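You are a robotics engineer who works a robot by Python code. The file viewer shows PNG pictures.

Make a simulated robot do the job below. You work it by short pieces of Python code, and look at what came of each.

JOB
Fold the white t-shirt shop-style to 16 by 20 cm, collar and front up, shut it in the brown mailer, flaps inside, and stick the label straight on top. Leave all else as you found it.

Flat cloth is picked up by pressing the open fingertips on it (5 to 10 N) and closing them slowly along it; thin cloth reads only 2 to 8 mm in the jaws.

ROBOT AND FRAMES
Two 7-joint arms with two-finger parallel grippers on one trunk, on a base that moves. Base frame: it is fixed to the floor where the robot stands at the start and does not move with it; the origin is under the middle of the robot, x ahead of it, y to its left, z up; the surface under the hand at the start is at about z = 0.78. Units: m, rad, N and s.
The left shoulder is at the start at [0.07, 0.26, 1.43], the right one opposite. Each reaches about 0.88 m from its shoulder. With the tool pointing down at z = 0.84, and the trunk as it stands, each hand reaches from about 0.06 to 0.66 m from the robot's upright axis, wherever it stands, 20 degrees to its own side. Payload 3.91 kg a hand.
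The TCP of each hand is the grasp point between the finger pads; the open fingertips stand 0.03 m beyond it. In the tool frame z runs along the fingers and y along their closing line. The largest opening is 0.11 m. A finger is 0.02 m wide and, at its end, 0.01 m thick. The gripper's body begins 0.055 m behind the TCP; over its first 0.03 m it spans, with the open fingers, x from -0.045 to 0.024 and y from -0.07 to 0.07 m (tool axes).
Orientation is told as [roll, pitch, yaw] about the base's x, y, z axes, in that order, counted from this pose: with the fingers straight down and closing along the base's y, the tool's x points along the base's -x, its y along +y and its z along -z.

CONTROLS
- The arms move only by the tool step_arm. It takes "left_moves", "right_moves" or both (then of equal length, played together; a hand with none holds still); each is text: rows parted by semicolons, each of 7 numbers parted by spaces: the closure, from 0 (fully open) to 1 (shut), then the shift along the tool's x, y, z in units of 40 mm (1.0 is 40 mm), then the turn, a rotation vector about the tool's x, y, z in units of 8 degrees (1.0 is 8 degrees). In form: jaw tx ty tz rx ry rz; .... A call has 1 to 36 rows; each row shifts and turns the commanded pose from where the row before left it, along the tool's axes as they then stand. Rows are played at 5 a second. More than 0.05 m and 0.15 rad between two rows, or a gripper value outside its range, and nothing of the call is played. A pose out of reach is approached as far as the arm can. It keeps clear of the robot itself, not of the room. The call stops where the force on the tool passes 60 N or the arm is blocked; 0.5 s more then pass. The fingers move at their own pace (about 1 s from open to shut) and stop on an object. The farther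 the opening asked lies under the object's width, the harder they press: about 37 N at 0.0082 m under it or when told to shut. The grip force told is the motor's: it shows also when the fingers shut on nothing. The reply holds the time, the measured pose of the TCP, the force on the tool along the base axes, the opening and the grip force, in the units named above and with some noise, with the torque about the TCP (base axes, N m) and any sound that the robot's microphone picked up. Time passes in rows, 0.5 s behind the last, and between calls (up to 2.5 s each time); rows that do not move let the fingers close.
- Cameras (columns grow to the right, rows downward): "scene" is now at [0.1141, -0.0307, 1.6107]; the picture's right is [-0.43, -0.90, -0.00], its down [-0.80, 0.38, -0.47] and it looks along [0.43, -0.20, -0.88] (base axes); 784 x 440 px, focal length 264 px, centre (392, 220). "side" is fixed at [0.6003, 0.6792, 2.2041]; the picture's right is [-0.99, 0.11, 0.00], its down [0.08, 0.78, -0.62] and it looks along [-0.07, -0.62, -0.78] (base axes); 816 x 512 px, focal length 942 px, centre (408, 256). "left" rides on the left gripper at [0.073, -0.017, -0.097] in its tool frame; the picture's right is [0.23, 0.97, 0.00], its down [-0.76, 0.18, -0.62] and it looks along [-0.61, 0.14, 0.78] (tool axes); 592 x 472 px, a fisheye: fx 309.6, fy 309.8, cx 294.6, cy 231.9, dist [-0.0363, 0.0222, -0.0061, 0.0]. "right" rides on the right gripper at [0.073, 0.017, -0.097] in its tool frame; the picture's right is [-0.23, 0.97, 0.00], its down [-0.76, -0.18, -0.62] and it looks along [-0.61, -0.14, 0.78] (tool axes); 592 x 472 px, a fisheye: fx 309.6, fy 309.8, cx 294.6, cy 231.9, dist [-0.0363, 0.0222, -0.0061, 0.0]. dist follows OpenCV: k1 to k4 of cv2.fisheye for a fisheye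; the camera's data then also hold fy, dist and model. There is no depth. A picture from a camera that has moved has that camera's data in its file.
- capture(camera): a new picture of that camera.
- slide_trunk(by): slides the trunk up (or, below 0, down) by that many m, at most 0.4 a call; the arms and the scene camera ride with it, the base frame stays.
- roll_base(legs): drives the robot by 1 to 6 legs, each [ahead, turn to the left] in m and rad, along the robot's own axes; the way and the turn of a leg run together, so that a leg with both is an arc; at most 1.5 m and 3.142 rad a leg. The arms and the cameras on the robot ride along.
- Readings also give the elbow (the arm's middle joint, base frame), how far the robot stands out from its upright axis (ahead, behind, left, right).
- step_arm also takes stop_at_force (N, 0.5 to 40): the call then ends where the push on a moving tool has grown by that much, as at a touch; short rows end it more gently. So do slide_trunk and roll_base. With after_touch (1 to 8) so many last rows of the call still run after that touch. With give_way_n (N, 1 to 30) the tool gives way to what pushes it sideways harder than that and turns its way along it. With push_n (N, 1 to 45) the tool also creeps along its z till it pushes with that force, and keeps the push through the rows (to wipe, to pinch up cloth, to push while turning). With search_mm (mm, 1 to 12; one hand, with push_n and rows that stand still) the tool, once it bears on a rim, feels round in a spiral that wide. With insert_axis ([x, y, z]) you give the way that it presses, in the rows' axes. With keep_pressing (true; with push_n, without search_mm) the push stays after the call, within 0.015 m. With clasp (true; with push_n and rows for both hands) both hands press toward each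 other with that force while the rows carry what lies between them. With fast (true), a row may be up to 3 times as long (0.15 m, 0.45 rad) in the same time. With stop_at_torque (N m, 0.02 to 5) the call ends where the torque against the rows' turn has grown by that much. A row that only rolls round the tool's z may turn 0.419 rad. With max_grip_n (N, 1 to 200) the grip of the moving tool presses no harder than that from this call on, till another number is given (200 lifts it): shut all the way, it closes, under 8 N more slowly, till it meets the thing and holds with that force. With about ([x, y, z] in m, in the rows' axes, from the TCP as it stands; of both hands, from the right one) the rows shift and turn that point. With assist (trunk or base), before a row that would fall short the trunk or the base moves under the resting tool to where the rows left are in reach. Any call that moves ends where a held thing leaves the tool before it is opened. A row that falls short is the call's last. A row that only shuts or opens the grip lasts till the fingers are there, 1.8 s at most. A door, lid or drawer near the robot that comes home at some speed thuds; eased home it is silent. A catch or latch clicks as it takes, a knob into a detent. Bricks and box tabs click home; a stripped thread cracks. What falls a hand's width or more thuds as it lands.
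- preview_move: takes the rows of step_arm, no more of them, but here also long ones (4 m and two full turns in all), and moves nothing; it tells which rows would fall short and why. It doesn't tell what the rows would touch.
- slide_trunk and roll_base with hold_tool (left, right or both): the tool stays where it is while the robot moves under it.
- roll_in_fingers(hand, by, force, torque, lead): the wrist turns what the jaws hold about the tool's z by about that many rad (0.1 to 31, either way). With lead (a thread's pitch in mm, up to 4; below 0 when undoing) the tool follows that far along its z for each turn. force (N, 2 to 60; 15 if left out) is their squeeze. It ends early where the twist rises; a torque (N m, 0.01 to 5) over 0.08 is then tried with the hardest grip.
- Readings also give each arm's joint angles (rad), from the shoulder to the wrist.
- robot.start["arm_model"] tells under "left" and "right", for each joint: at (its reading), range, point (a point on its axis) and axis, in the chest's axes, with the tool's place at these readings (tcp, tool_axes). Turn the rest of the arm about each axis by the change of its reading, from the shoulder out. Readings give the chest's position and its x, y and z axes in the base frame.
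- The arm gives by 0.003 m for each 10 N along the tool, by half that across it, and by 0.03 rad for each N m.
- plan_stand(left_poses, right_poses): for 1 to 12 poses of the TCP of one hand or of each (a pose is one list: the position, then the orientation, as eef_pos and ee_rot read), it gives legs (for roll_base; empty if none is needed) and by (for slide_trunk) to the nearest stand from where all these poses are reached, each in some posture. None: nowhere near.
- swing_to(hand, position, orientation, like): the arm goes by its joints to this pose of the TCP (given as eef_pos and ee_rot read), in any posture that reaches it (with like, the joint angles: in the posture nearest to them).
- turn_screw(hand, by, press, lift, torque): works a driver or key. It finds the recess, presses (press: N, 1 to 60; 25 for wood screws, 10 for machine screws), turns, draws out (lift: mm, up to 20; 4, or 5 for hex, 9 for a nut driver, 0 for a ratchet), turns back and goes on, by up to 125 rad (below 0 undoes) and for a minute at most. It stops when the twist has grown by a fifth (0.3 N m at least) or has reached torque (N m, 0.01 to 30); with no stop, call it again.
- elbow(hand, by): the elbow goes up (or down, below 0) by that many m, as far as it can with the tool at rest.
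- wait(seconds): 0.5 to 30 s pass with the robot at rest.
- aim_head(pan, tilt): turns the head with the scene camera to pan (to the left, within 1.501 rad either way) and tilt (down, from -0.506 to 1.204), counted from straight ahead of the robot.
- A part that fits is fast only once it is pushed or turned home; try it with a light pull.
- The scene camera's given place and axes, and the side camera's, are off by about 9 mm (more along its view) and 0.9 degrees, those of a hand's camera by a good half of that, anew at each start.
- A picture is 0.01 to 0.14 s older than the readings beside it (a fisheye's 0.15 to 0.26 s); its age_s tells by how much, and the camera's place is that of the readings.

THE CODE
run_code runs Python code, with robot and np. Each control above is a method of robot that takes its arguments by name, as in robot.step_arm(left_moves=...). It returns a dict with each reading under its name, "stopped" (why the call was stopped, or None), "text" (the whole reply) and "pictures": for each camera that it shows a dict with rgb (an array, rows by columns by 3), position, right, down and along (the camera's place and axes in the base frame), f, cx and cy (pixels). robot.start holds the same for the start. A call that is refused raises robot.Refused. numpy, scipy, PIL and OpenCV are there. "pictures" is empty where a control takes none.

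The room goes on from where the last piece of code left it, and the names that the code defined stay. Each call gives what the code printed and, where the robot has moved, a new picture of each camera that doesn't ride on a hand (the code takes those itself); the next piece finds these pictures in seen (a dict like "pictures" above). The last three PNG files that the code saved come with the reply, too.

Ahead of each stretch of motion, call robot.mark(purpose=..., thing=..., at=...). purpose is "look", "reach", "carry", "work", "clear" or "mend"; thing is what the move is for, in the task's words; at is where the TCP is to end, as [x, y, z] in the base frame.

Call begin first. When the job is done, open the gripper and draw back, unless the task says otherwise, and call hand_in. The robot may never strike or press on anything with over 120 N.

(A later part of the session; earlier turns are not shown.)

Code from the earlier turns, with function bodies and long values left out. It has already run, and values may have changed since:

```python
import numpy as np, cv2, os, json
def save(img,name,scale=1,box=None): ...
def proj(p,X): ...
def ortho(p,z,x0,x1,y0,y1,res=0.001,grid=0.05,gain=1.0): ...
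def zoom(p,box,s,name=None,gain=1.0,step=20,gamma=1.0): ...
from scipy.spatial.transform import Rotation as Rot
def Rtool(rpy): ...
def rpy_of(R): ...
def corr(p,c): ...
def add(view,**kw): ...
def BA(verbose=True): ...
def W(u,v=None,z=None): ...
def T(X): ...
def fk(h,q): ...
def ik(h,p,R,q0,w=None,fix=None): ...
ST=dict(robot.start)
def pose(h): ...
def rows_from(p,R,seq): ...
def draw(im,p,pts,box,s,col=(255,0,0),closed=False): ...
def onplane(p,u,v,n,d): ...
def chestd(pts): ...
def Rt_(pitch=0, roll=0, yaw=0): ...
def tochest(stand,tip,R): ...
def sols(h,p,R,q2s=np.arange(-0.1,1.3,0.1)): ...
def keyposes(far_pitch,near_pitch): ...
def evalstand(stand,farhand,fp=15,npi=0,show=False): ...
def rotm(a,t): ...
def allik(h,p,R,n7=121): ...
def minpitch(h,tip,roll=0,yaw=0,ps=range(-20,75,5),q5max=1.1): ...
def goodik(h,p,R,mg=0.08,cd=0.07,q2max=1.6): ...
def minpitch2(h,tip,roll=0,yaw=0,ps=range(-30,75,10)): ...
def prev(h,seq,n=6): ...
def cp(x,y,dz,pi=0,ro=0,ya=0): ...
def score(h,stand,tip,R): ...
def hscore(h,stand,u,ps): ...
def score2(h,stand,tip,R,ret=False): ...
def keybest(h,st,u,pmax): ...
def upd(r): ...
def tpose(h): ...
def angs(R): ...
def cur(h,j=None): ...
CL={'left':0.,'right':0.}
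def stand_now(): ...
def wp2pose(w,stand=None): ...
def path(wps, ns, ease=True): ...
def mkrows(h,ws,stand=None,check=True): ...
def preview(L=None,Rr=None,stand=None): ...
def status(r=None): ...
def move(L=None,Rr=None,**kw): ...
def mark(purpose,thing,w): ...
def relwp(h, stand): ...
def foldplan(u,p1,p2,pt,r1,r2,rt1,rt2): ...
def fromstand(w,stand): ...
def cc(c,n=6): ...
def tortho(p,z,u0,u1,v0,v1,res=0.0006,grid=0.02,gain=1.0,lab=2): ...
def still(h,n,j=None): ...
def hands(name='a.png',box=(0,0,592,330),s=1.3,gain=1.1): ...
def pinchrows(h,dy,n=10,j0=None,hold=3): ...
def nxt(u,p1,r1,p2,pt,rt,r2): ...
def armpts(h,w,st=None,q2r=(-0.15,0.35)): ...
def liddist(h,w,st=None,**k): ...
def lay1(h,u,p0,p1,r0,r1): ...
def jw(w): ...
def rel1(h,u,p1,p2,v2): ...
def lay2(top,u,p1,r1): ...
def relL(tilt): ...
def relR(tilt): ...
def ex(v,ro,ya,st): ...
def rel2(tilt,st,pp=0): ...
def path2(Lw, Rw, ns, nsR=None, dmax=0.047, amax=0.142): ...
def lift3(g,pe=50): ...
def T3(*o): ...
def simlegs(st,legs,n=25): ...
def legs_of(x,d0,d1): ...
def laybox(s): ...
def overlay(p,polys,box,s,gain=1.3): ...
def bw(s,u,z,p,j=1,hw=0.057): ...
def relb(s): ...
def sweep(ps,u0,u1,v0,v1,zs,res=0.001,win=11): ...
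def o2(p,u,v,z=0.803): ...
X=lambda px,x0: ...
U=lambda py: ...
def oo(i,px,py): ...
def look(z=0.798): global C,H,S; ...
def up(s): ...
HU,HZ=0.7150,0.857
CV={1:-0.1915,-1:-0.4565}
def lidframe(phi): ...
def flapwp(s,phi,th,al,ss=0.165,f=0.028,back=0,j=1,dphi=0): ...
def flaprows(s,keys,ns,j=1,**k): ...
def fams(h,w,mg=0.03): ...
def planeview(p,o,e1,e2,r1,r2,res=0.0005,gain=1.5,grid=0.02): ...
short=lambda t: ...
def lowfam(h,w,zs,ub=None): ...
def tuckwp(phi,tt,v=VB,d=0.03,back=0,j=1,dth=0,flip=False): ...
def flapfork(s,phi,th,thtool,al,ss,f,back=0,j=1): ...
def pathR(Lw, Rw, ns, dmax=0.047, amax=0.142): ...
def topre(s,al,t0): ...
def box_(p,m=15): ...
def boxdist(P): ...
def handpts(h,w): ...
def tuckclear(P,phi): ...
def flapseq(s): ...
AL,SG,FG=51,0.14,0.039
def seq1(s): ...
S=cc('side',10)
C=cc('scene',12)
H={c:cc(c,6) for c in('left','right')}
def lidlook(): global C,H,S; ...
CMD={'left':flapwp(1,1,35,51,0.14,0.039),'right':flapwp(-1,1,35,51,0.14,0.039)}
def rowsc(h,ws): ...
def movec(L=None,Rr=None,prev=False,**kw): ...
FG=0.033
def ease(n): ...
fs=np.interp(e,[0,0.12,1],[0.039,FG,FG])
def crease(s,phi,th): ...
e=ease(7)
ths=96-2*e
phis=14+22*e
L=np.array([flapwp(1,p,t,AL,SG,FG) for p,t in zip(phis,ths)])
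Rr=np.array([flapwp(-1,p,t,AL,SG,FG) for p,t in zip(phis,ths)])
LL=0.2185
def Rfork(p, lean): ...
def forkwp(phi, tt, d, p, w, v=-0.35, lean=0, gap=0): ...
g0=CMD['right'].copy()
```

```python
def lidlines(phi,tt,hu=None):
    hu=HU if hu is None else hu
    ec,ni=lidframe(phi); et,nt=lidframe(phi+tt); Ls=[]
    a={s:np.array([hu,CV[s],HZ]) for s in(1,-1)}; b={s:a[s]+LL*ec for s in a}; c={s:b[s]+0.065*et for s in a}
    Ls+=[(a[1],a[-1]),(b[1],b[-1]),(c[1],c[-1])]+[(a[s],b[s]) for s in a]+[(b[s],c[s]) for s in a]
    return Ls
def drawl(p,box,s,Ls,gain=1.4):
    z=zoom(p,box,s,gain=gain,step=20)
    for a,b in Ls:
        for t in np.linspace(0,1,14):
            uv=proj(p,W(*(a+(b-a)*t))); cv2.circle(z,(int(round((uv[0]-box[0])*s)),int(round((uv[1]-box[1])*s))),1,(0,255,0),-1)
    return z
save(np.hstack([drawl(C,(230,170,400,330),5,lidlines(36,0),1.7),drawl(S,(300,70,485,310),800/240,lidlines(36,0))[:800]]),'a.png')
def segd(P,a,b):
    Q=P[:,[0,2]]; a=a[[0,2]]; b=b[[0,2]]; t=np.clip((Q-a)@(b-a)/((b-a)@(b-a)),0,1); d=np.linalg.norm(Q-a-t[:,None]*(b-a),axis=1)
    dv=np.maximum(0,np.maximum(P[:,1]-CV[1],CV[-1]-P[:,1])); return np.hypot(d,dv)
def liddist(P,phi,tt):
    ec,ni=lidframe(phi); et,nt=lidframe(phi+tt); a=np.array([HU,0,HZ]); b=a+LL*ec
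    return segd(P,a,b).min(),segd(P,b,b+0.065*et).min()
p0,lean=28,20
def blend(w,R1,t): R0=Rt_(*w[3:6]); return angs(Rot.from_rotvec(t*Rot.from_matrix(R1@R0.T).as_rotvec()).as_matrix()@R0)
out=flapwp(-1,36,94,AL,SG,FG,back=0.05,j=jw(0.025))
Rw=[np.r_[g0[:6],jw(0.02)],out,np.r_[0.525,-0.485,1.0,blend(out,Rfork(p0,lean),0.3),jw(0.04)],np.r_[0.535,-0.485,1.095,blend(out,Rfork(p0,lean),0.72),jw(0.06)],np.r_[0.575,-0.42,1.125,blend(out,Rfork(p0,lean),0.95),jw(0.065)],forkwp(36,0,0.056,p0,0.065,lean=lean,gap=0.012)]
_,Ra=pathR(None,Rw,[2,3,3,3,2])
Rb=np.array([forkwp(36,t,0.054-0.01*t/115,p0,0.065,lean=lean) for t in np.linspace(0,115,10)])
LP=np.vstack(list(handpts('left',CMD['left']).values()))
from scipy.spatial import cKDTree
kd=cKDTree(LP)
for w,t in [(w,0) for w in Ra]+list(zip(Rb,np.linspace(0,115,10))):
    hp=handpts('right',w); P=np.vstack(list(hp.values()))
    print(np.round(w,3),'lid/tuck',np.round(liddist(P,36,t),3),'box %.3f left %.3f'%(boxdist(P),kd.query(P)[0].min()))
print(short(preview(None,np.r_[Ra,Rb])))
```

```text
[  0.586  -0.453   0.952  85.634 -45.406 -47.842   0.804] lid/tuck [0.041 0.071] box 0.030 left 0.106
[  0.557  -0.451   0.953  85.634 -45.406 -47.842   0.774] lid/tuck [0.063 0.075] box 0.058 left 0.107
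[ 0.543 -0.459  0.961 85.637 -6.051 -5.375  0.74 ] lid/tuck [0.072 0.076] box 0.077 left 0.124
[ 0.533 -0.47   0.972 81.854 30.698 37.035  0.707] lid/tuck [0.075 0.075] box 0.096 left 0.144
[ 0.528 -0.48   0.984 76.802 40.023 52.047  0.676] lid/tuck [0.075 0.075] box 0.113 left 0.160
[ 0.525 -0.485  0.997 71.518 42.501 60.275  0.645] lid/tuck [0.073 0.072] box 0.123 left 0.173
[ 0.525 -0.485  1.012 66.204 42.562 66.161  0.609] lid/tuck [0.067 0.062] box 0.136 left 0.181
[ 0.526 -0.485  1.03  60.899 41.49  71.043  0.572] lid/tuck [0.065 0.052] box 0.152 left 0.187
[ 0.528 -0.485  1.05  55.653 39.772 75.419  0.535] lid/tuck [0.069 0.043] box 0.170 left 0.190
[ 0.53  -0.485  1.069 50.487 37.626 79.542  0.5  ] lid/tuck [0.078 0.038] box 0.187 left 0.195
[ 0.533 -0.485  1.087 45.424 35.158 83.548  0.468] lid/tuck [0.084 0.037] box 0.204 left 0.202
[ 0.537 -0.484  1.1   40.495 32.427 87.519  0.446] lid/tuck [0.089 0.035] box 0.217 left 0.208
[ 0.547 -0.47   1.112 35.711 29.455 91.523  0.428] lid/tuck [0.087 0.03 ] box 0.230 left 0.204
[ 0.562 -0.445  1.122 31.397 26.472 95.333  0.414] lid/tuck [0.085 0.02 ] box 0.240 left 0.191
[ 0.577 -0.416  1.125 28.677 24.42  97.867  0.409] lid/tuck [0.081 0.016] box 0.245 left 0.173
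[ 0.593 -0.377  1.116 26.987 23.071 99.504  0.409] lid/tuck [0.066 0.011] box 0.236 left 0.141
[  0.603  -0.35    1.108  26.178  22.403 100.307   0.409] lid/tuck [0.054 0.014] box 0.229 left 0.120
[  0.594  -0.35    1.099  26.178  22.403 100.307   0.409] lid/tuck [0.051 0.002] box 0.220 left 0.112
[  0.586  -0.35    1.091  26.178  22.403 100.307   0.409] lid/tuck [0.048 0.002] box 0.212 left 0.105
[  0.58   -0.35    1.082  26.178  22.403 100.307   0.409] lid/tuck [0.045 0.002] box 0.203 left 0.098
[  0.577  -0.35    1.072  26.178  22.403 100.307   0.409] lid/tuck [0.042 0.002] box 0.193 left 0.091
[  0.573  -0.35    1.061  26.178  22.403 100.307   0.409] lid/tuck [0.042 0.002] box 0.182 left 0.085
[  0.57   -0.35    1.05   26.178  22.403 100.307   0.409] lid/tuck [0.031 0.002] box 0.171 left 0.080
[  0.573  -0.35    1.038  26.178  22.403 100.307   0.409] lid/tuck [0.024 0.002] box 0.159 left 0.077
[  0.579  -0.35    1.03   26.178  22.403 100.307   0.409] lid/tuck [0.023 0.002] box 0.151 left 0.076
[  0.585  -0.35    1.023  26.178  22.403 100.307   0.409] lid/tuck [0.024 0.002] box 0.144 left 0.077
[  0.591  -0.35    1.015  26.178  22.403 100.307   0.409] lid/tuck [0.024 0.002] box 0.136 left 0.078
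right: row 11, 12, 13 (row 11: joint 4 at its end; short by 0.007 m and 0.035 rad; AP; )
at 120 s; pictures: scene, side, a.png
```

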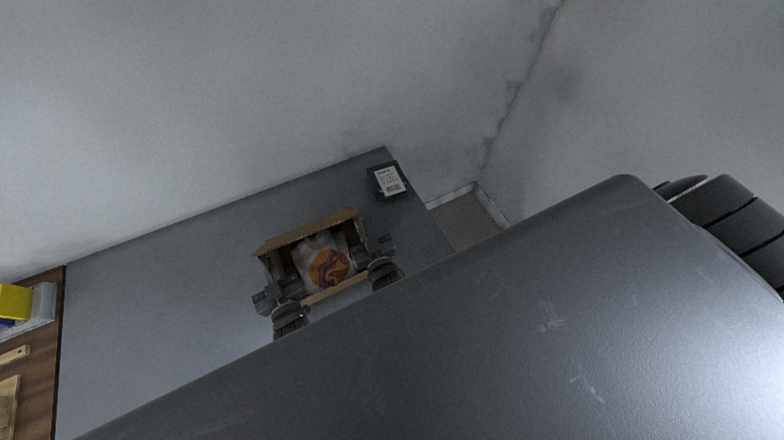

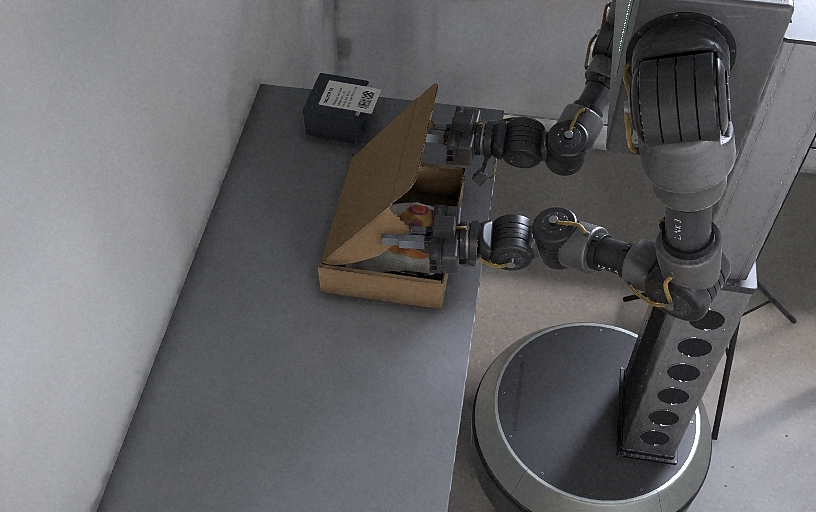

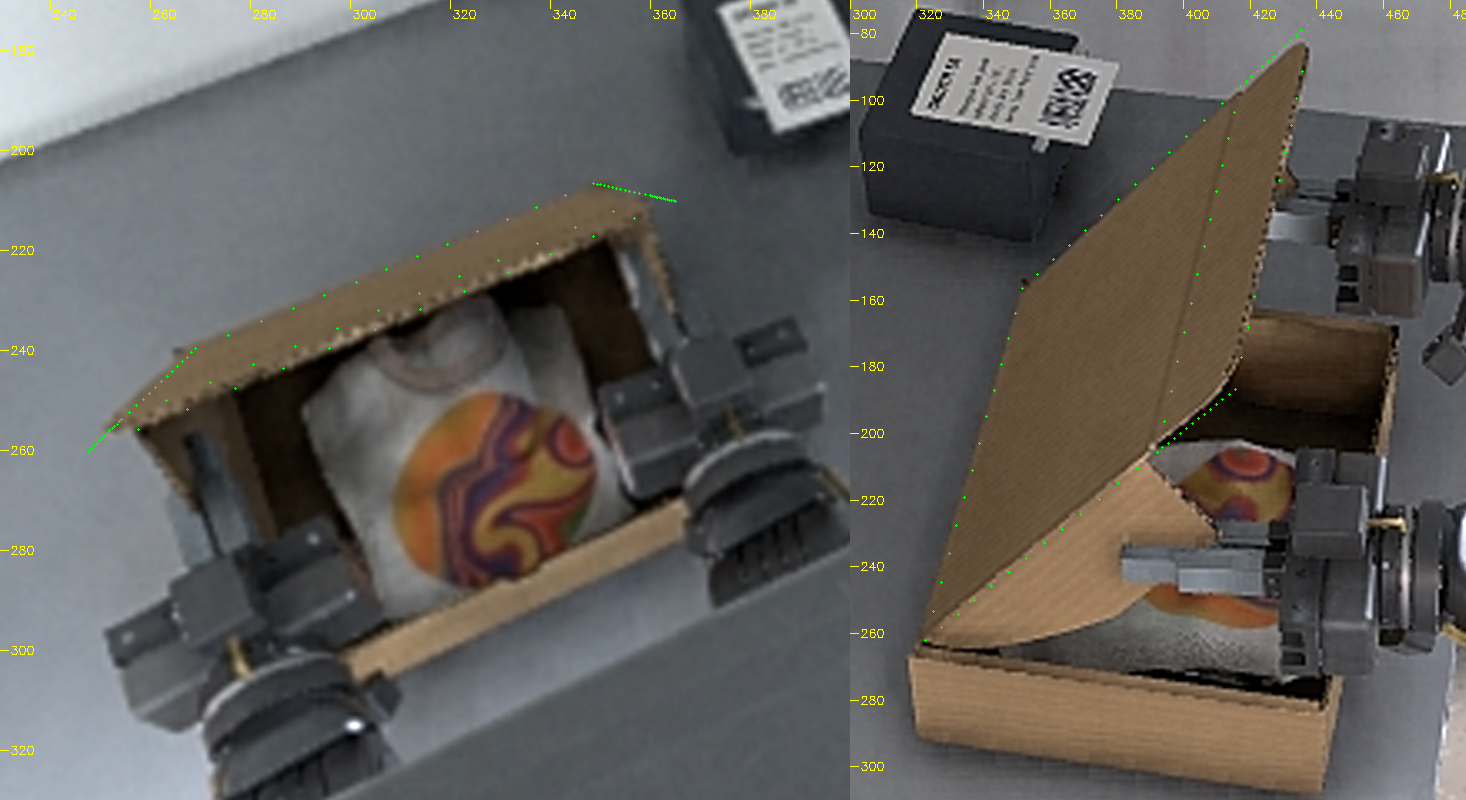

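```python
Rw=[np.r_[g0[:6],jw(0.02)],out,np.r_[0.533,-0.492,0.995,blend(out,Rfork(p0,lean),0.28),jw(0.04)],np.r_[0.57,-0.515,1.08,blend(out,Rfork(p0,lean),0.66),jw(0.06)],np.r_[0.598,-0.435,1.122,blend(out,Rfork(p0,lean),0.92),jw(0.065)],forkwp(36,0,0.056,p0,0.065,lean=lean,gap=0.012)]
_,Ra=pathR(None,Rw,[2,3,3,3,2]); Ra=np.r_[[np.r_[g0[:6],jw(0.02)]]*2,Ra]
cl=[min(liddist(np.vstack(list(handpts('right',w).values())),36,0)) for w in Ra]; print(np.round(cl,3))
pv=movec(None,np.r_[Ra,Rb],prev=True); print(len(Ra),pv)
if pv.startswith('every') and min(cl)>0.008:
    mark('reach','brown mailer',Ra[-1]); r=movec(None,Ra); lidlook()
```

```text
[0.025 0.025 0.041 0.063 0.069 0.071 0.071 0.069 0.063 0.054 0.045 0.038
 0.034 0.028 0.013 0.013 0.018 0.016 0.014]
19 every row is in reach
left [ 0.6055 -0.1926  0.9516] [85.5 40.4 42.6] w 0.0022 g 36.8 F [-1.1  0.7 -0.2] q [-0.32 -0.04 -0.48  1.63  0.54  0.21 -0.01] el [ 0.12 -0.09  1.06]
right [ 0.6026 -0.3508  1.1077] [ 26.1  22.7 100.3] w 0.0632 g 0.0 F [-0.1  0.3 -0.5] q [ 1.47  0.28 -1.71  2.2  -1.24 -0.73  1.7 ] el [ 0.57 -0.67  1.39]
{"right joints allow a turn about the tool's z of": [1.222, -4.712]}
t 124.3
at 125 s; pictures: scene, side, a.png, b.png, c.png
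```

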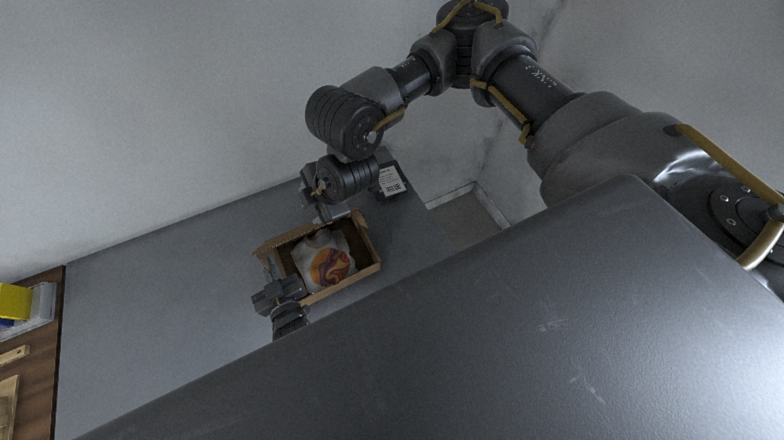

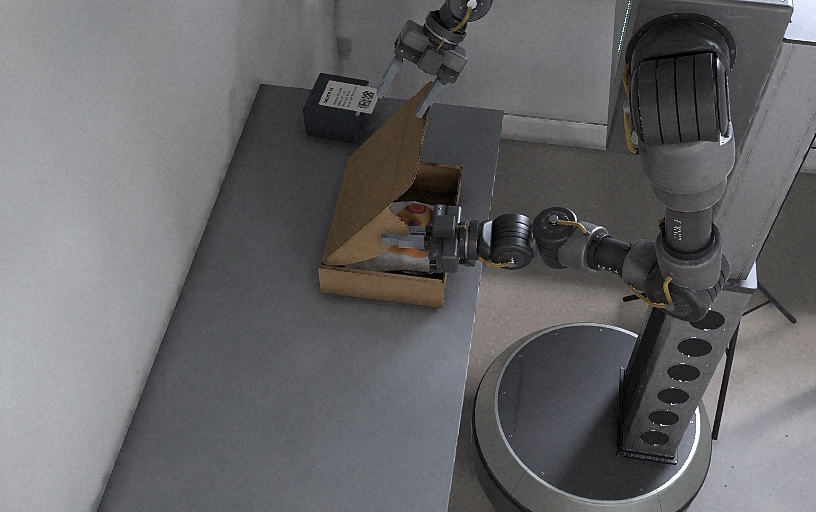

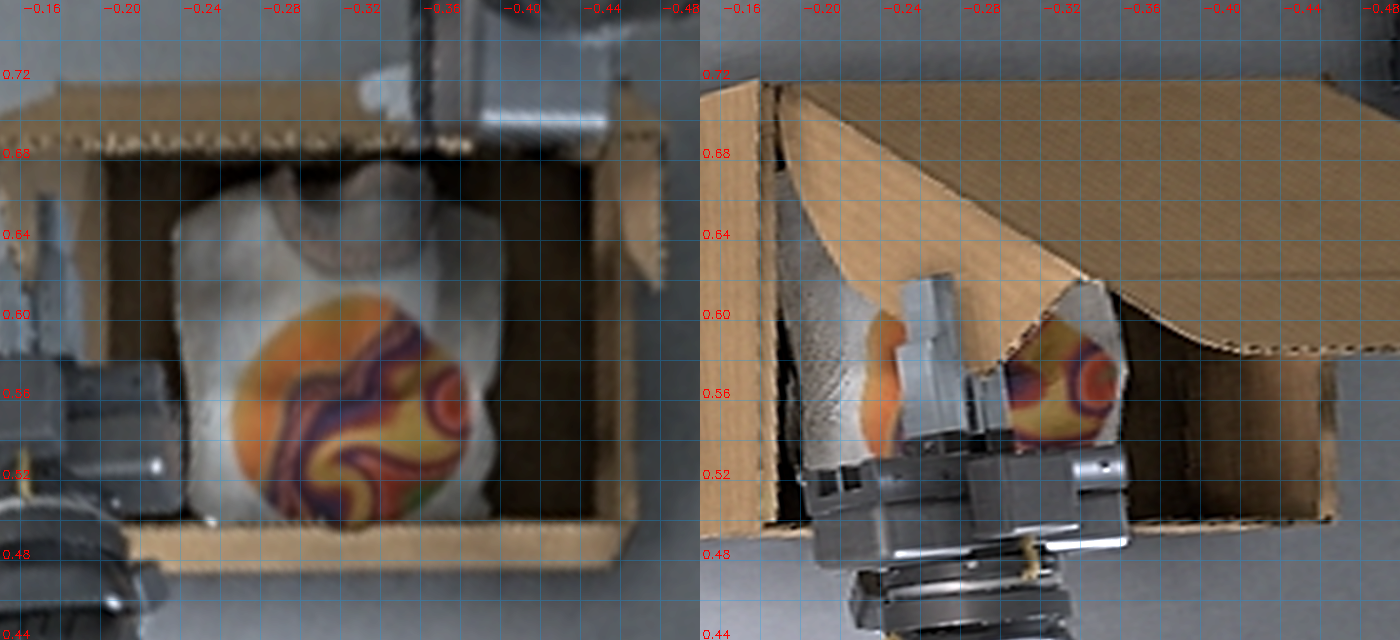

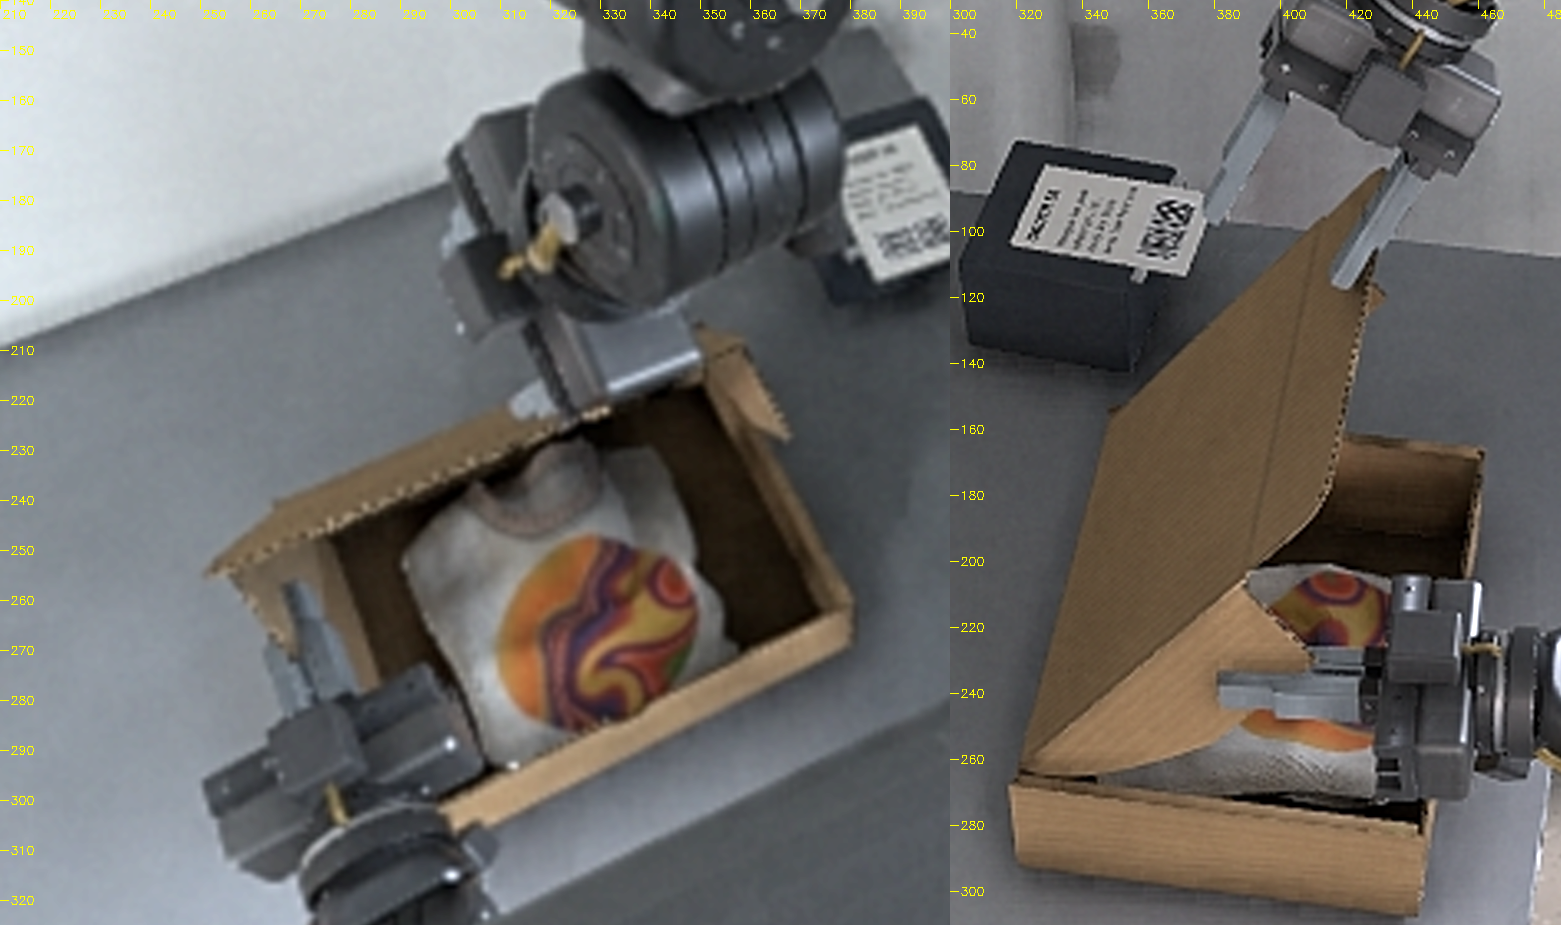

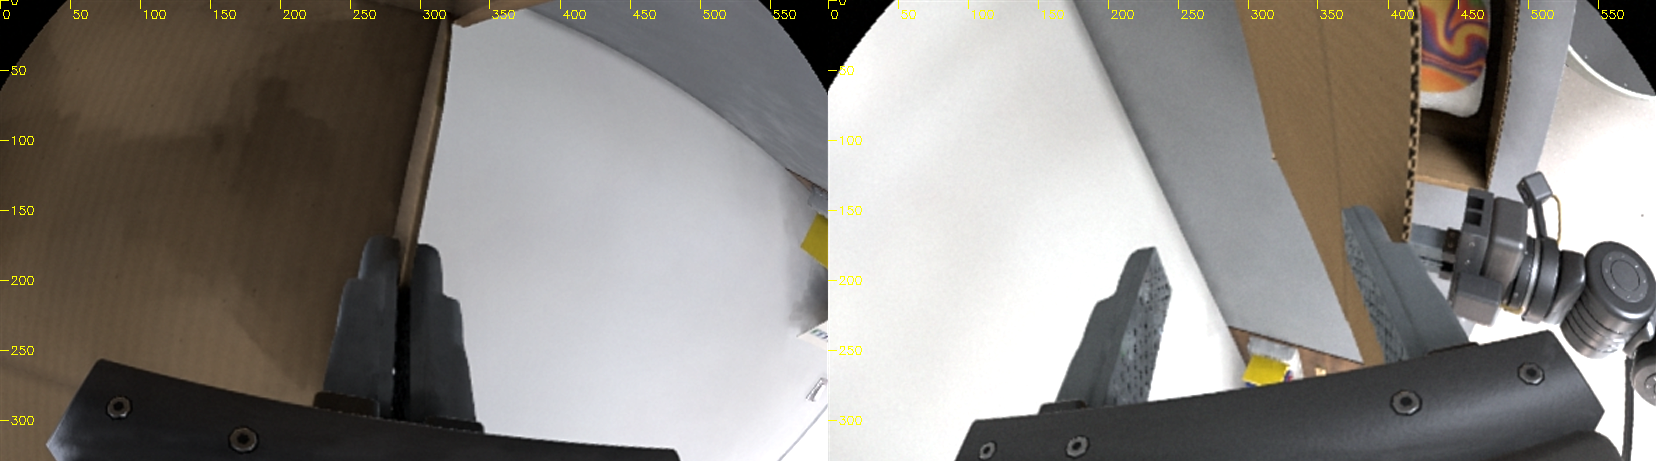

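```python
HU0=HU; HU=0.717
tts=np.array([0,12,25,38,51,64,76])
Rb=np.array([forkwp(36,t,0.054-0.01*t/115,p0,0.065,lean=lean) for t in tts]); HU=HU0
mark('work','brown mailer',Rb[-1]); r=movec(None,Rb); lidlook(); print(T(ST['left_torque']),T(ST['right_torque']))
```

```text
left [ 0.6056 -0.1929  0.9521] [86.  48.8 50.9] w 0.0022 g 37.2 F [-0.2  0.3 -0.3] q [-0.32 -0.04 -0.48  1.61  0.54  0.24 -0.01] el [ 0.12 -0.09  1.06]
right [ 0.5741 -0.35    1.0409] [ 25.9  22.9 100.4] w 0.0654 g 0.0 F [-0.5  0.5  5.2] q [ 1.3   0.29 -1.79  2.16 -1.12 -0.92  1.56] el [ 0.56 -0.67  1.32]
{"right joints allow a turn about the tool's z of": [1.396, -4.712]}
t 126.4
[ 0.23923322 -0.26602155  0.07      ] [-0.00992926  0.11136162 -0.01      ]
at 126 s; pictures: scene, side, a.png, b.png, c.png
```

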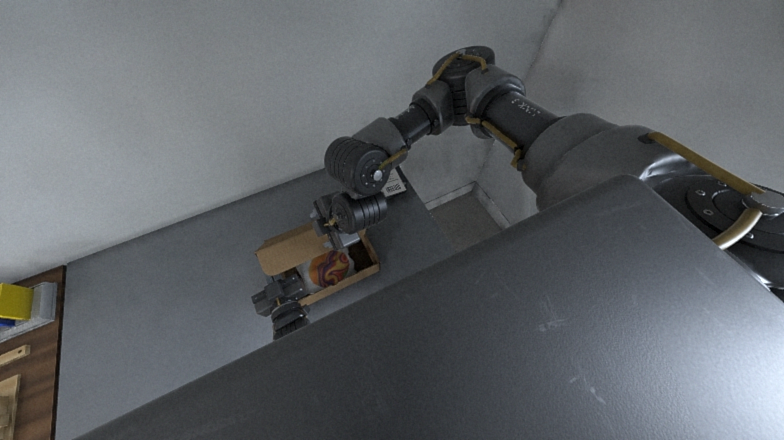

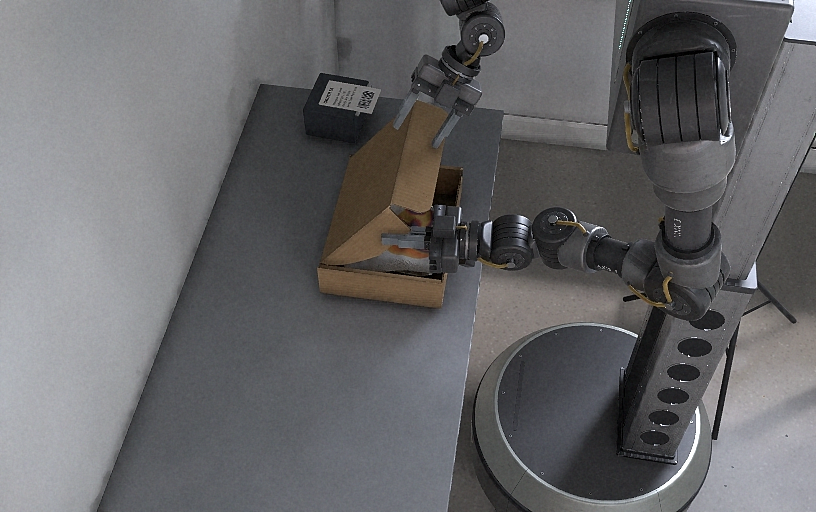

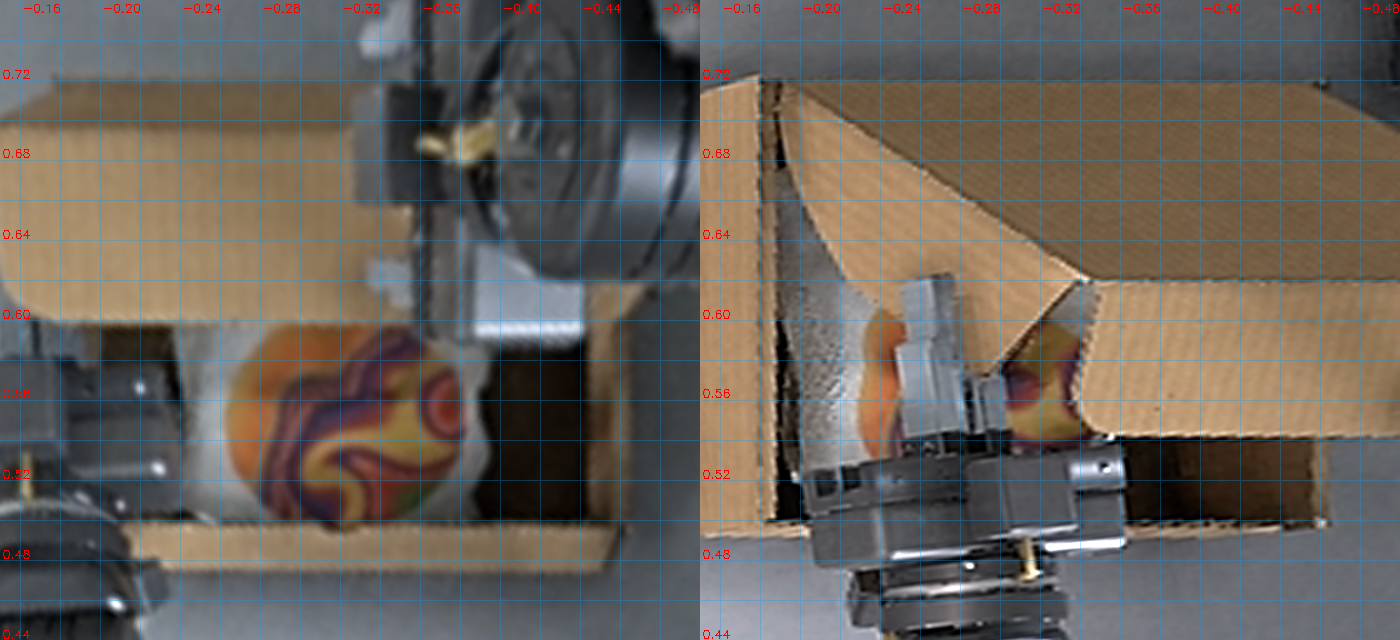

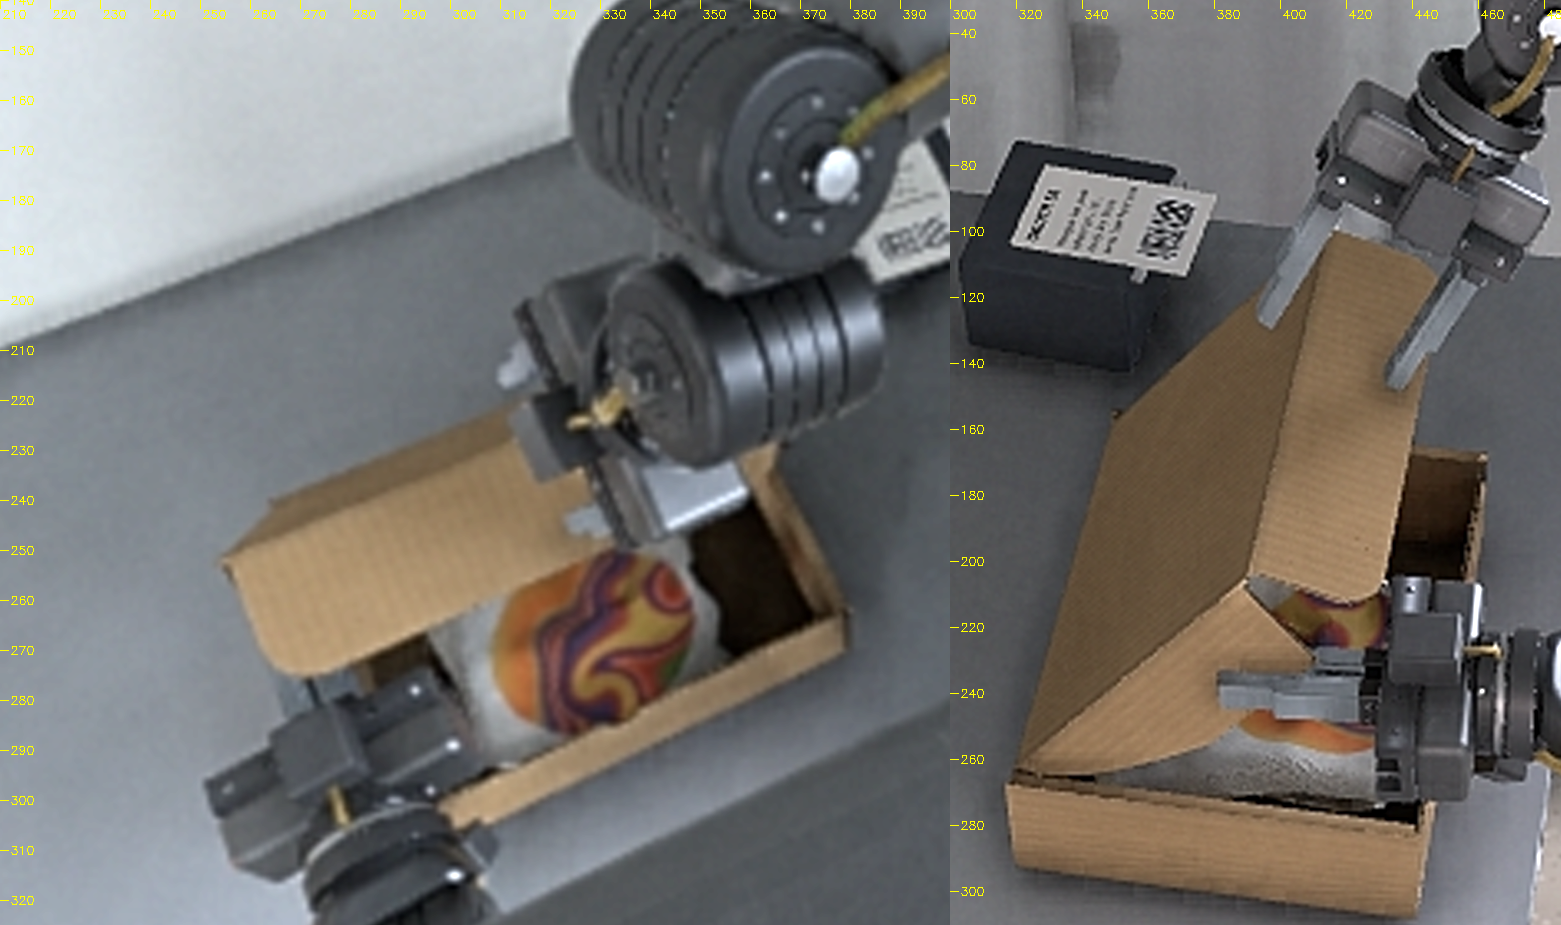

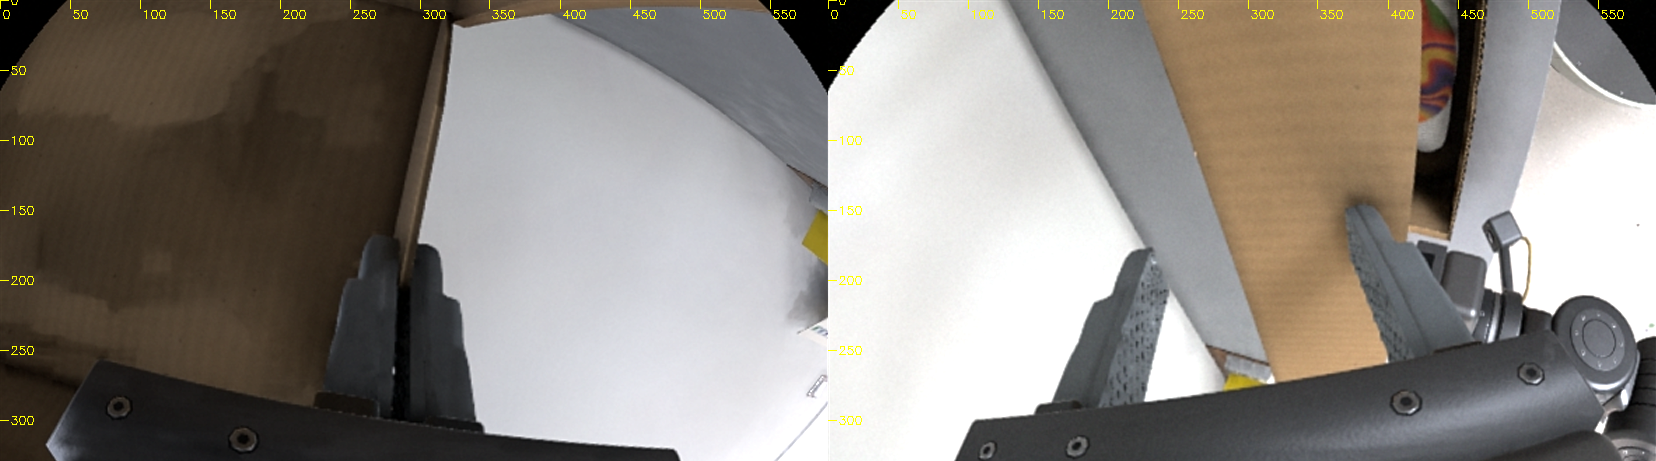

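```python
HU=0.718
tts=np.array([86,97,107,116])
Rb=np.array([forkwp(36,t,0.054-0.01*t/115,p0,0.065,lean=lean) for t in tts]); HU=HU0
mark('work','brown mailer',Rb[-1]); r=movec(None,Rb); lidlook(); print(T(ST['left_torque']),T(ST['right_torque']))
HU=0.718
save(np.hstack([drawl(C,(230,170,400,330),5,lidlines(36,116),1.7),drawl(S,(300,70,485,310),800/240,lidlines(36,116))[:800]]),'a.png'); HU=HU0
```

```text
left [ 0.6057 -0.1925  0.9511] [85.4 44.4 46.4] w 0.0022 g 37.0 F [1.  0.5 0. ] q [-0.32 -0.04 -0.48  1.62  0.54  0.22 -0.01] el [ 0.12 -0.1   1.06]
right [ 0.5924 -0.3494  1.0161] [ 25.8  22.8 100.5] w 0.0656 g 0.1 F [-2.4  0.3  5.2] q [ 1.23  0.33 -1.78  2.06 -0.97 -0.9   1.31] el [ 0.55 -0.69  1.3 ]
{"right joints allow a turn about the tool's z of": [1.745, -4.538]}
t 127.7
[0.30389239 0.17705767 0.18      ] [-0.03648488  0.20777116  0.        ]
at 128 s; pictures: scene, side, b.png, c.png, a.png
```

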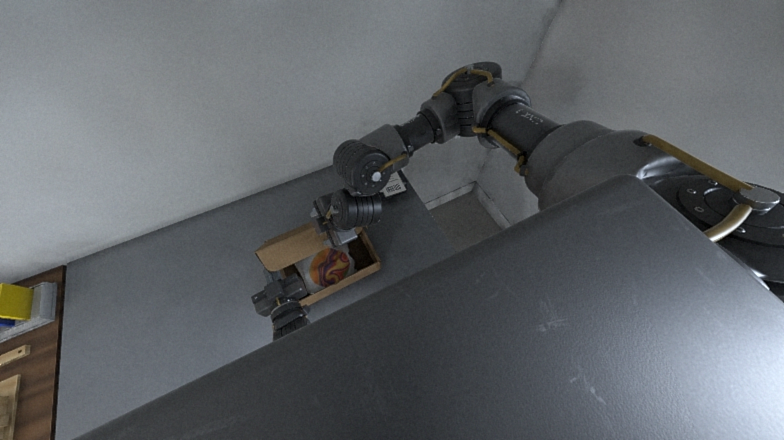

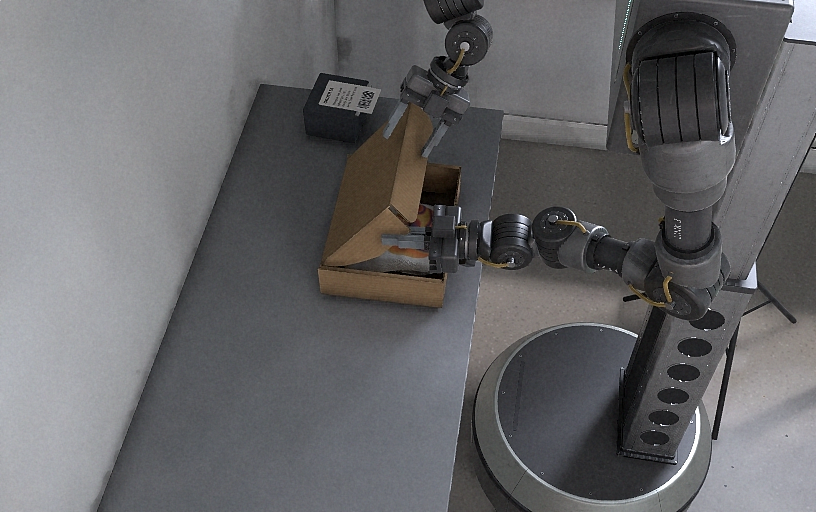

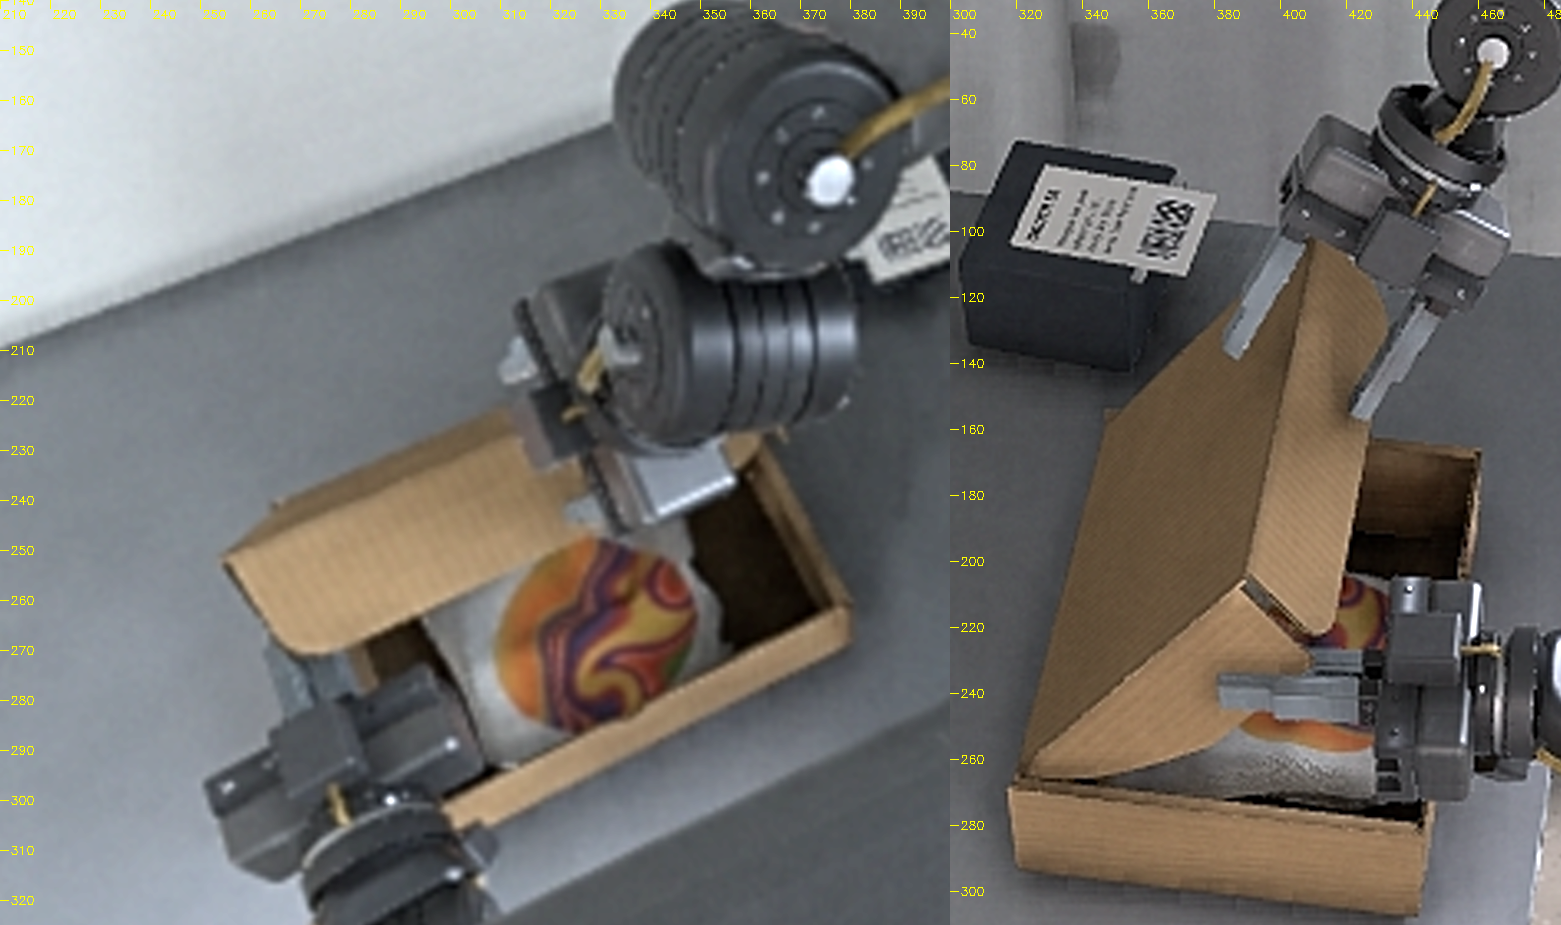

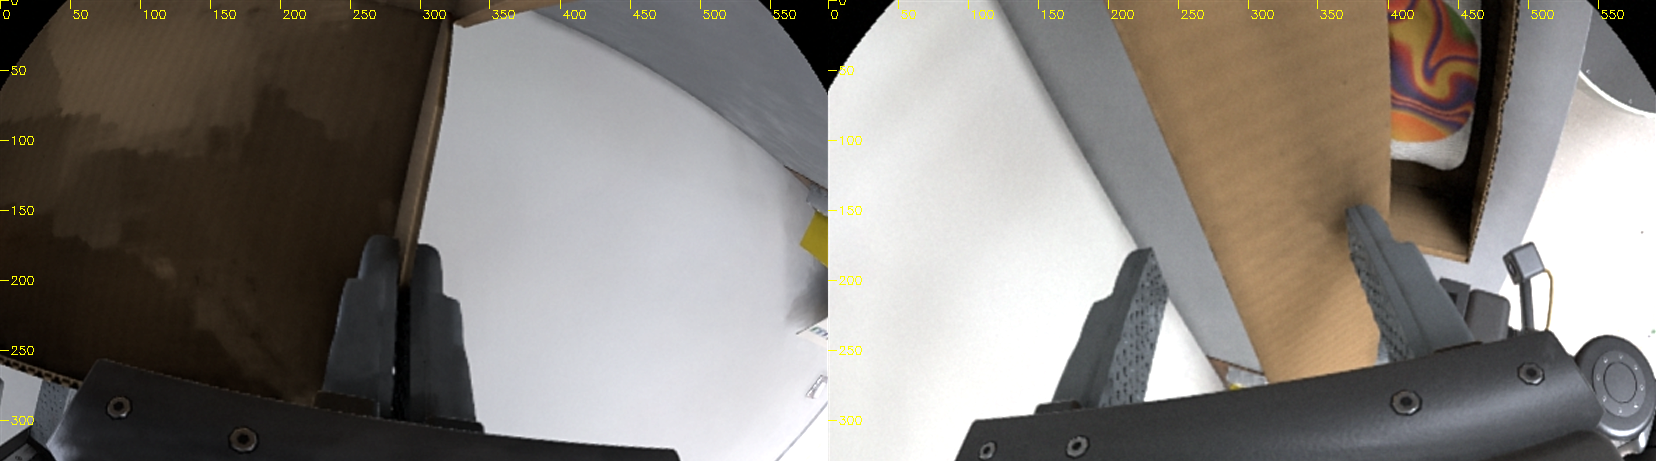

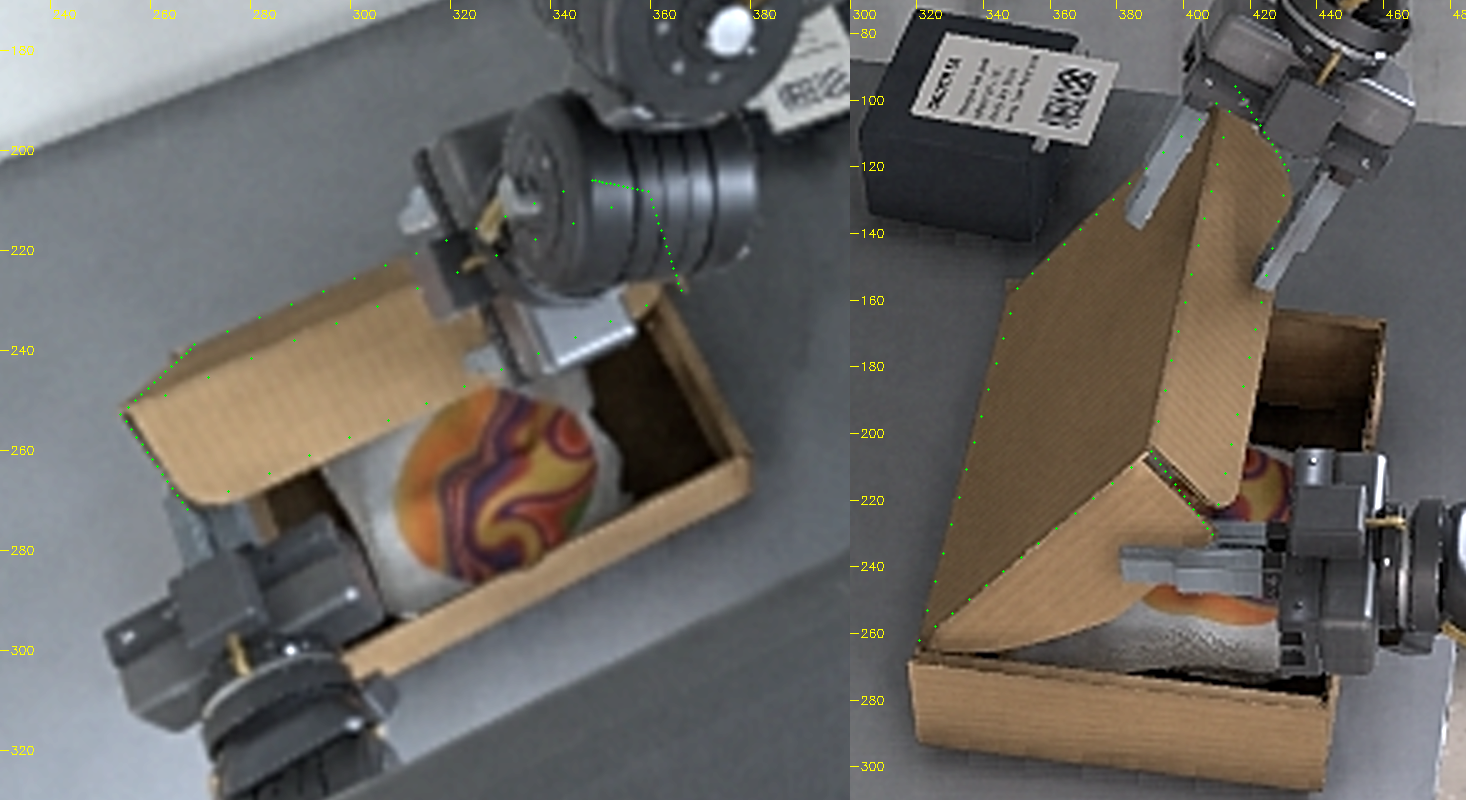

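```python
save(np.hstack([zoom(C,(240,200,390,320),7,gain=1.7,step=10),zoom(S,(305,90,475,315),840/225,gain=1.4,step=10)[:840]]),'a.png')
save(zoom(S,(305,140,475,315),7,gain=1.5,step=10),'b.png')
save(zoom(H['right'],(150,0,592,300),3,gain=1.4,step=20),'c.png')
```

```text
at 128 s; pictures: a.png, b.png, c.png
```

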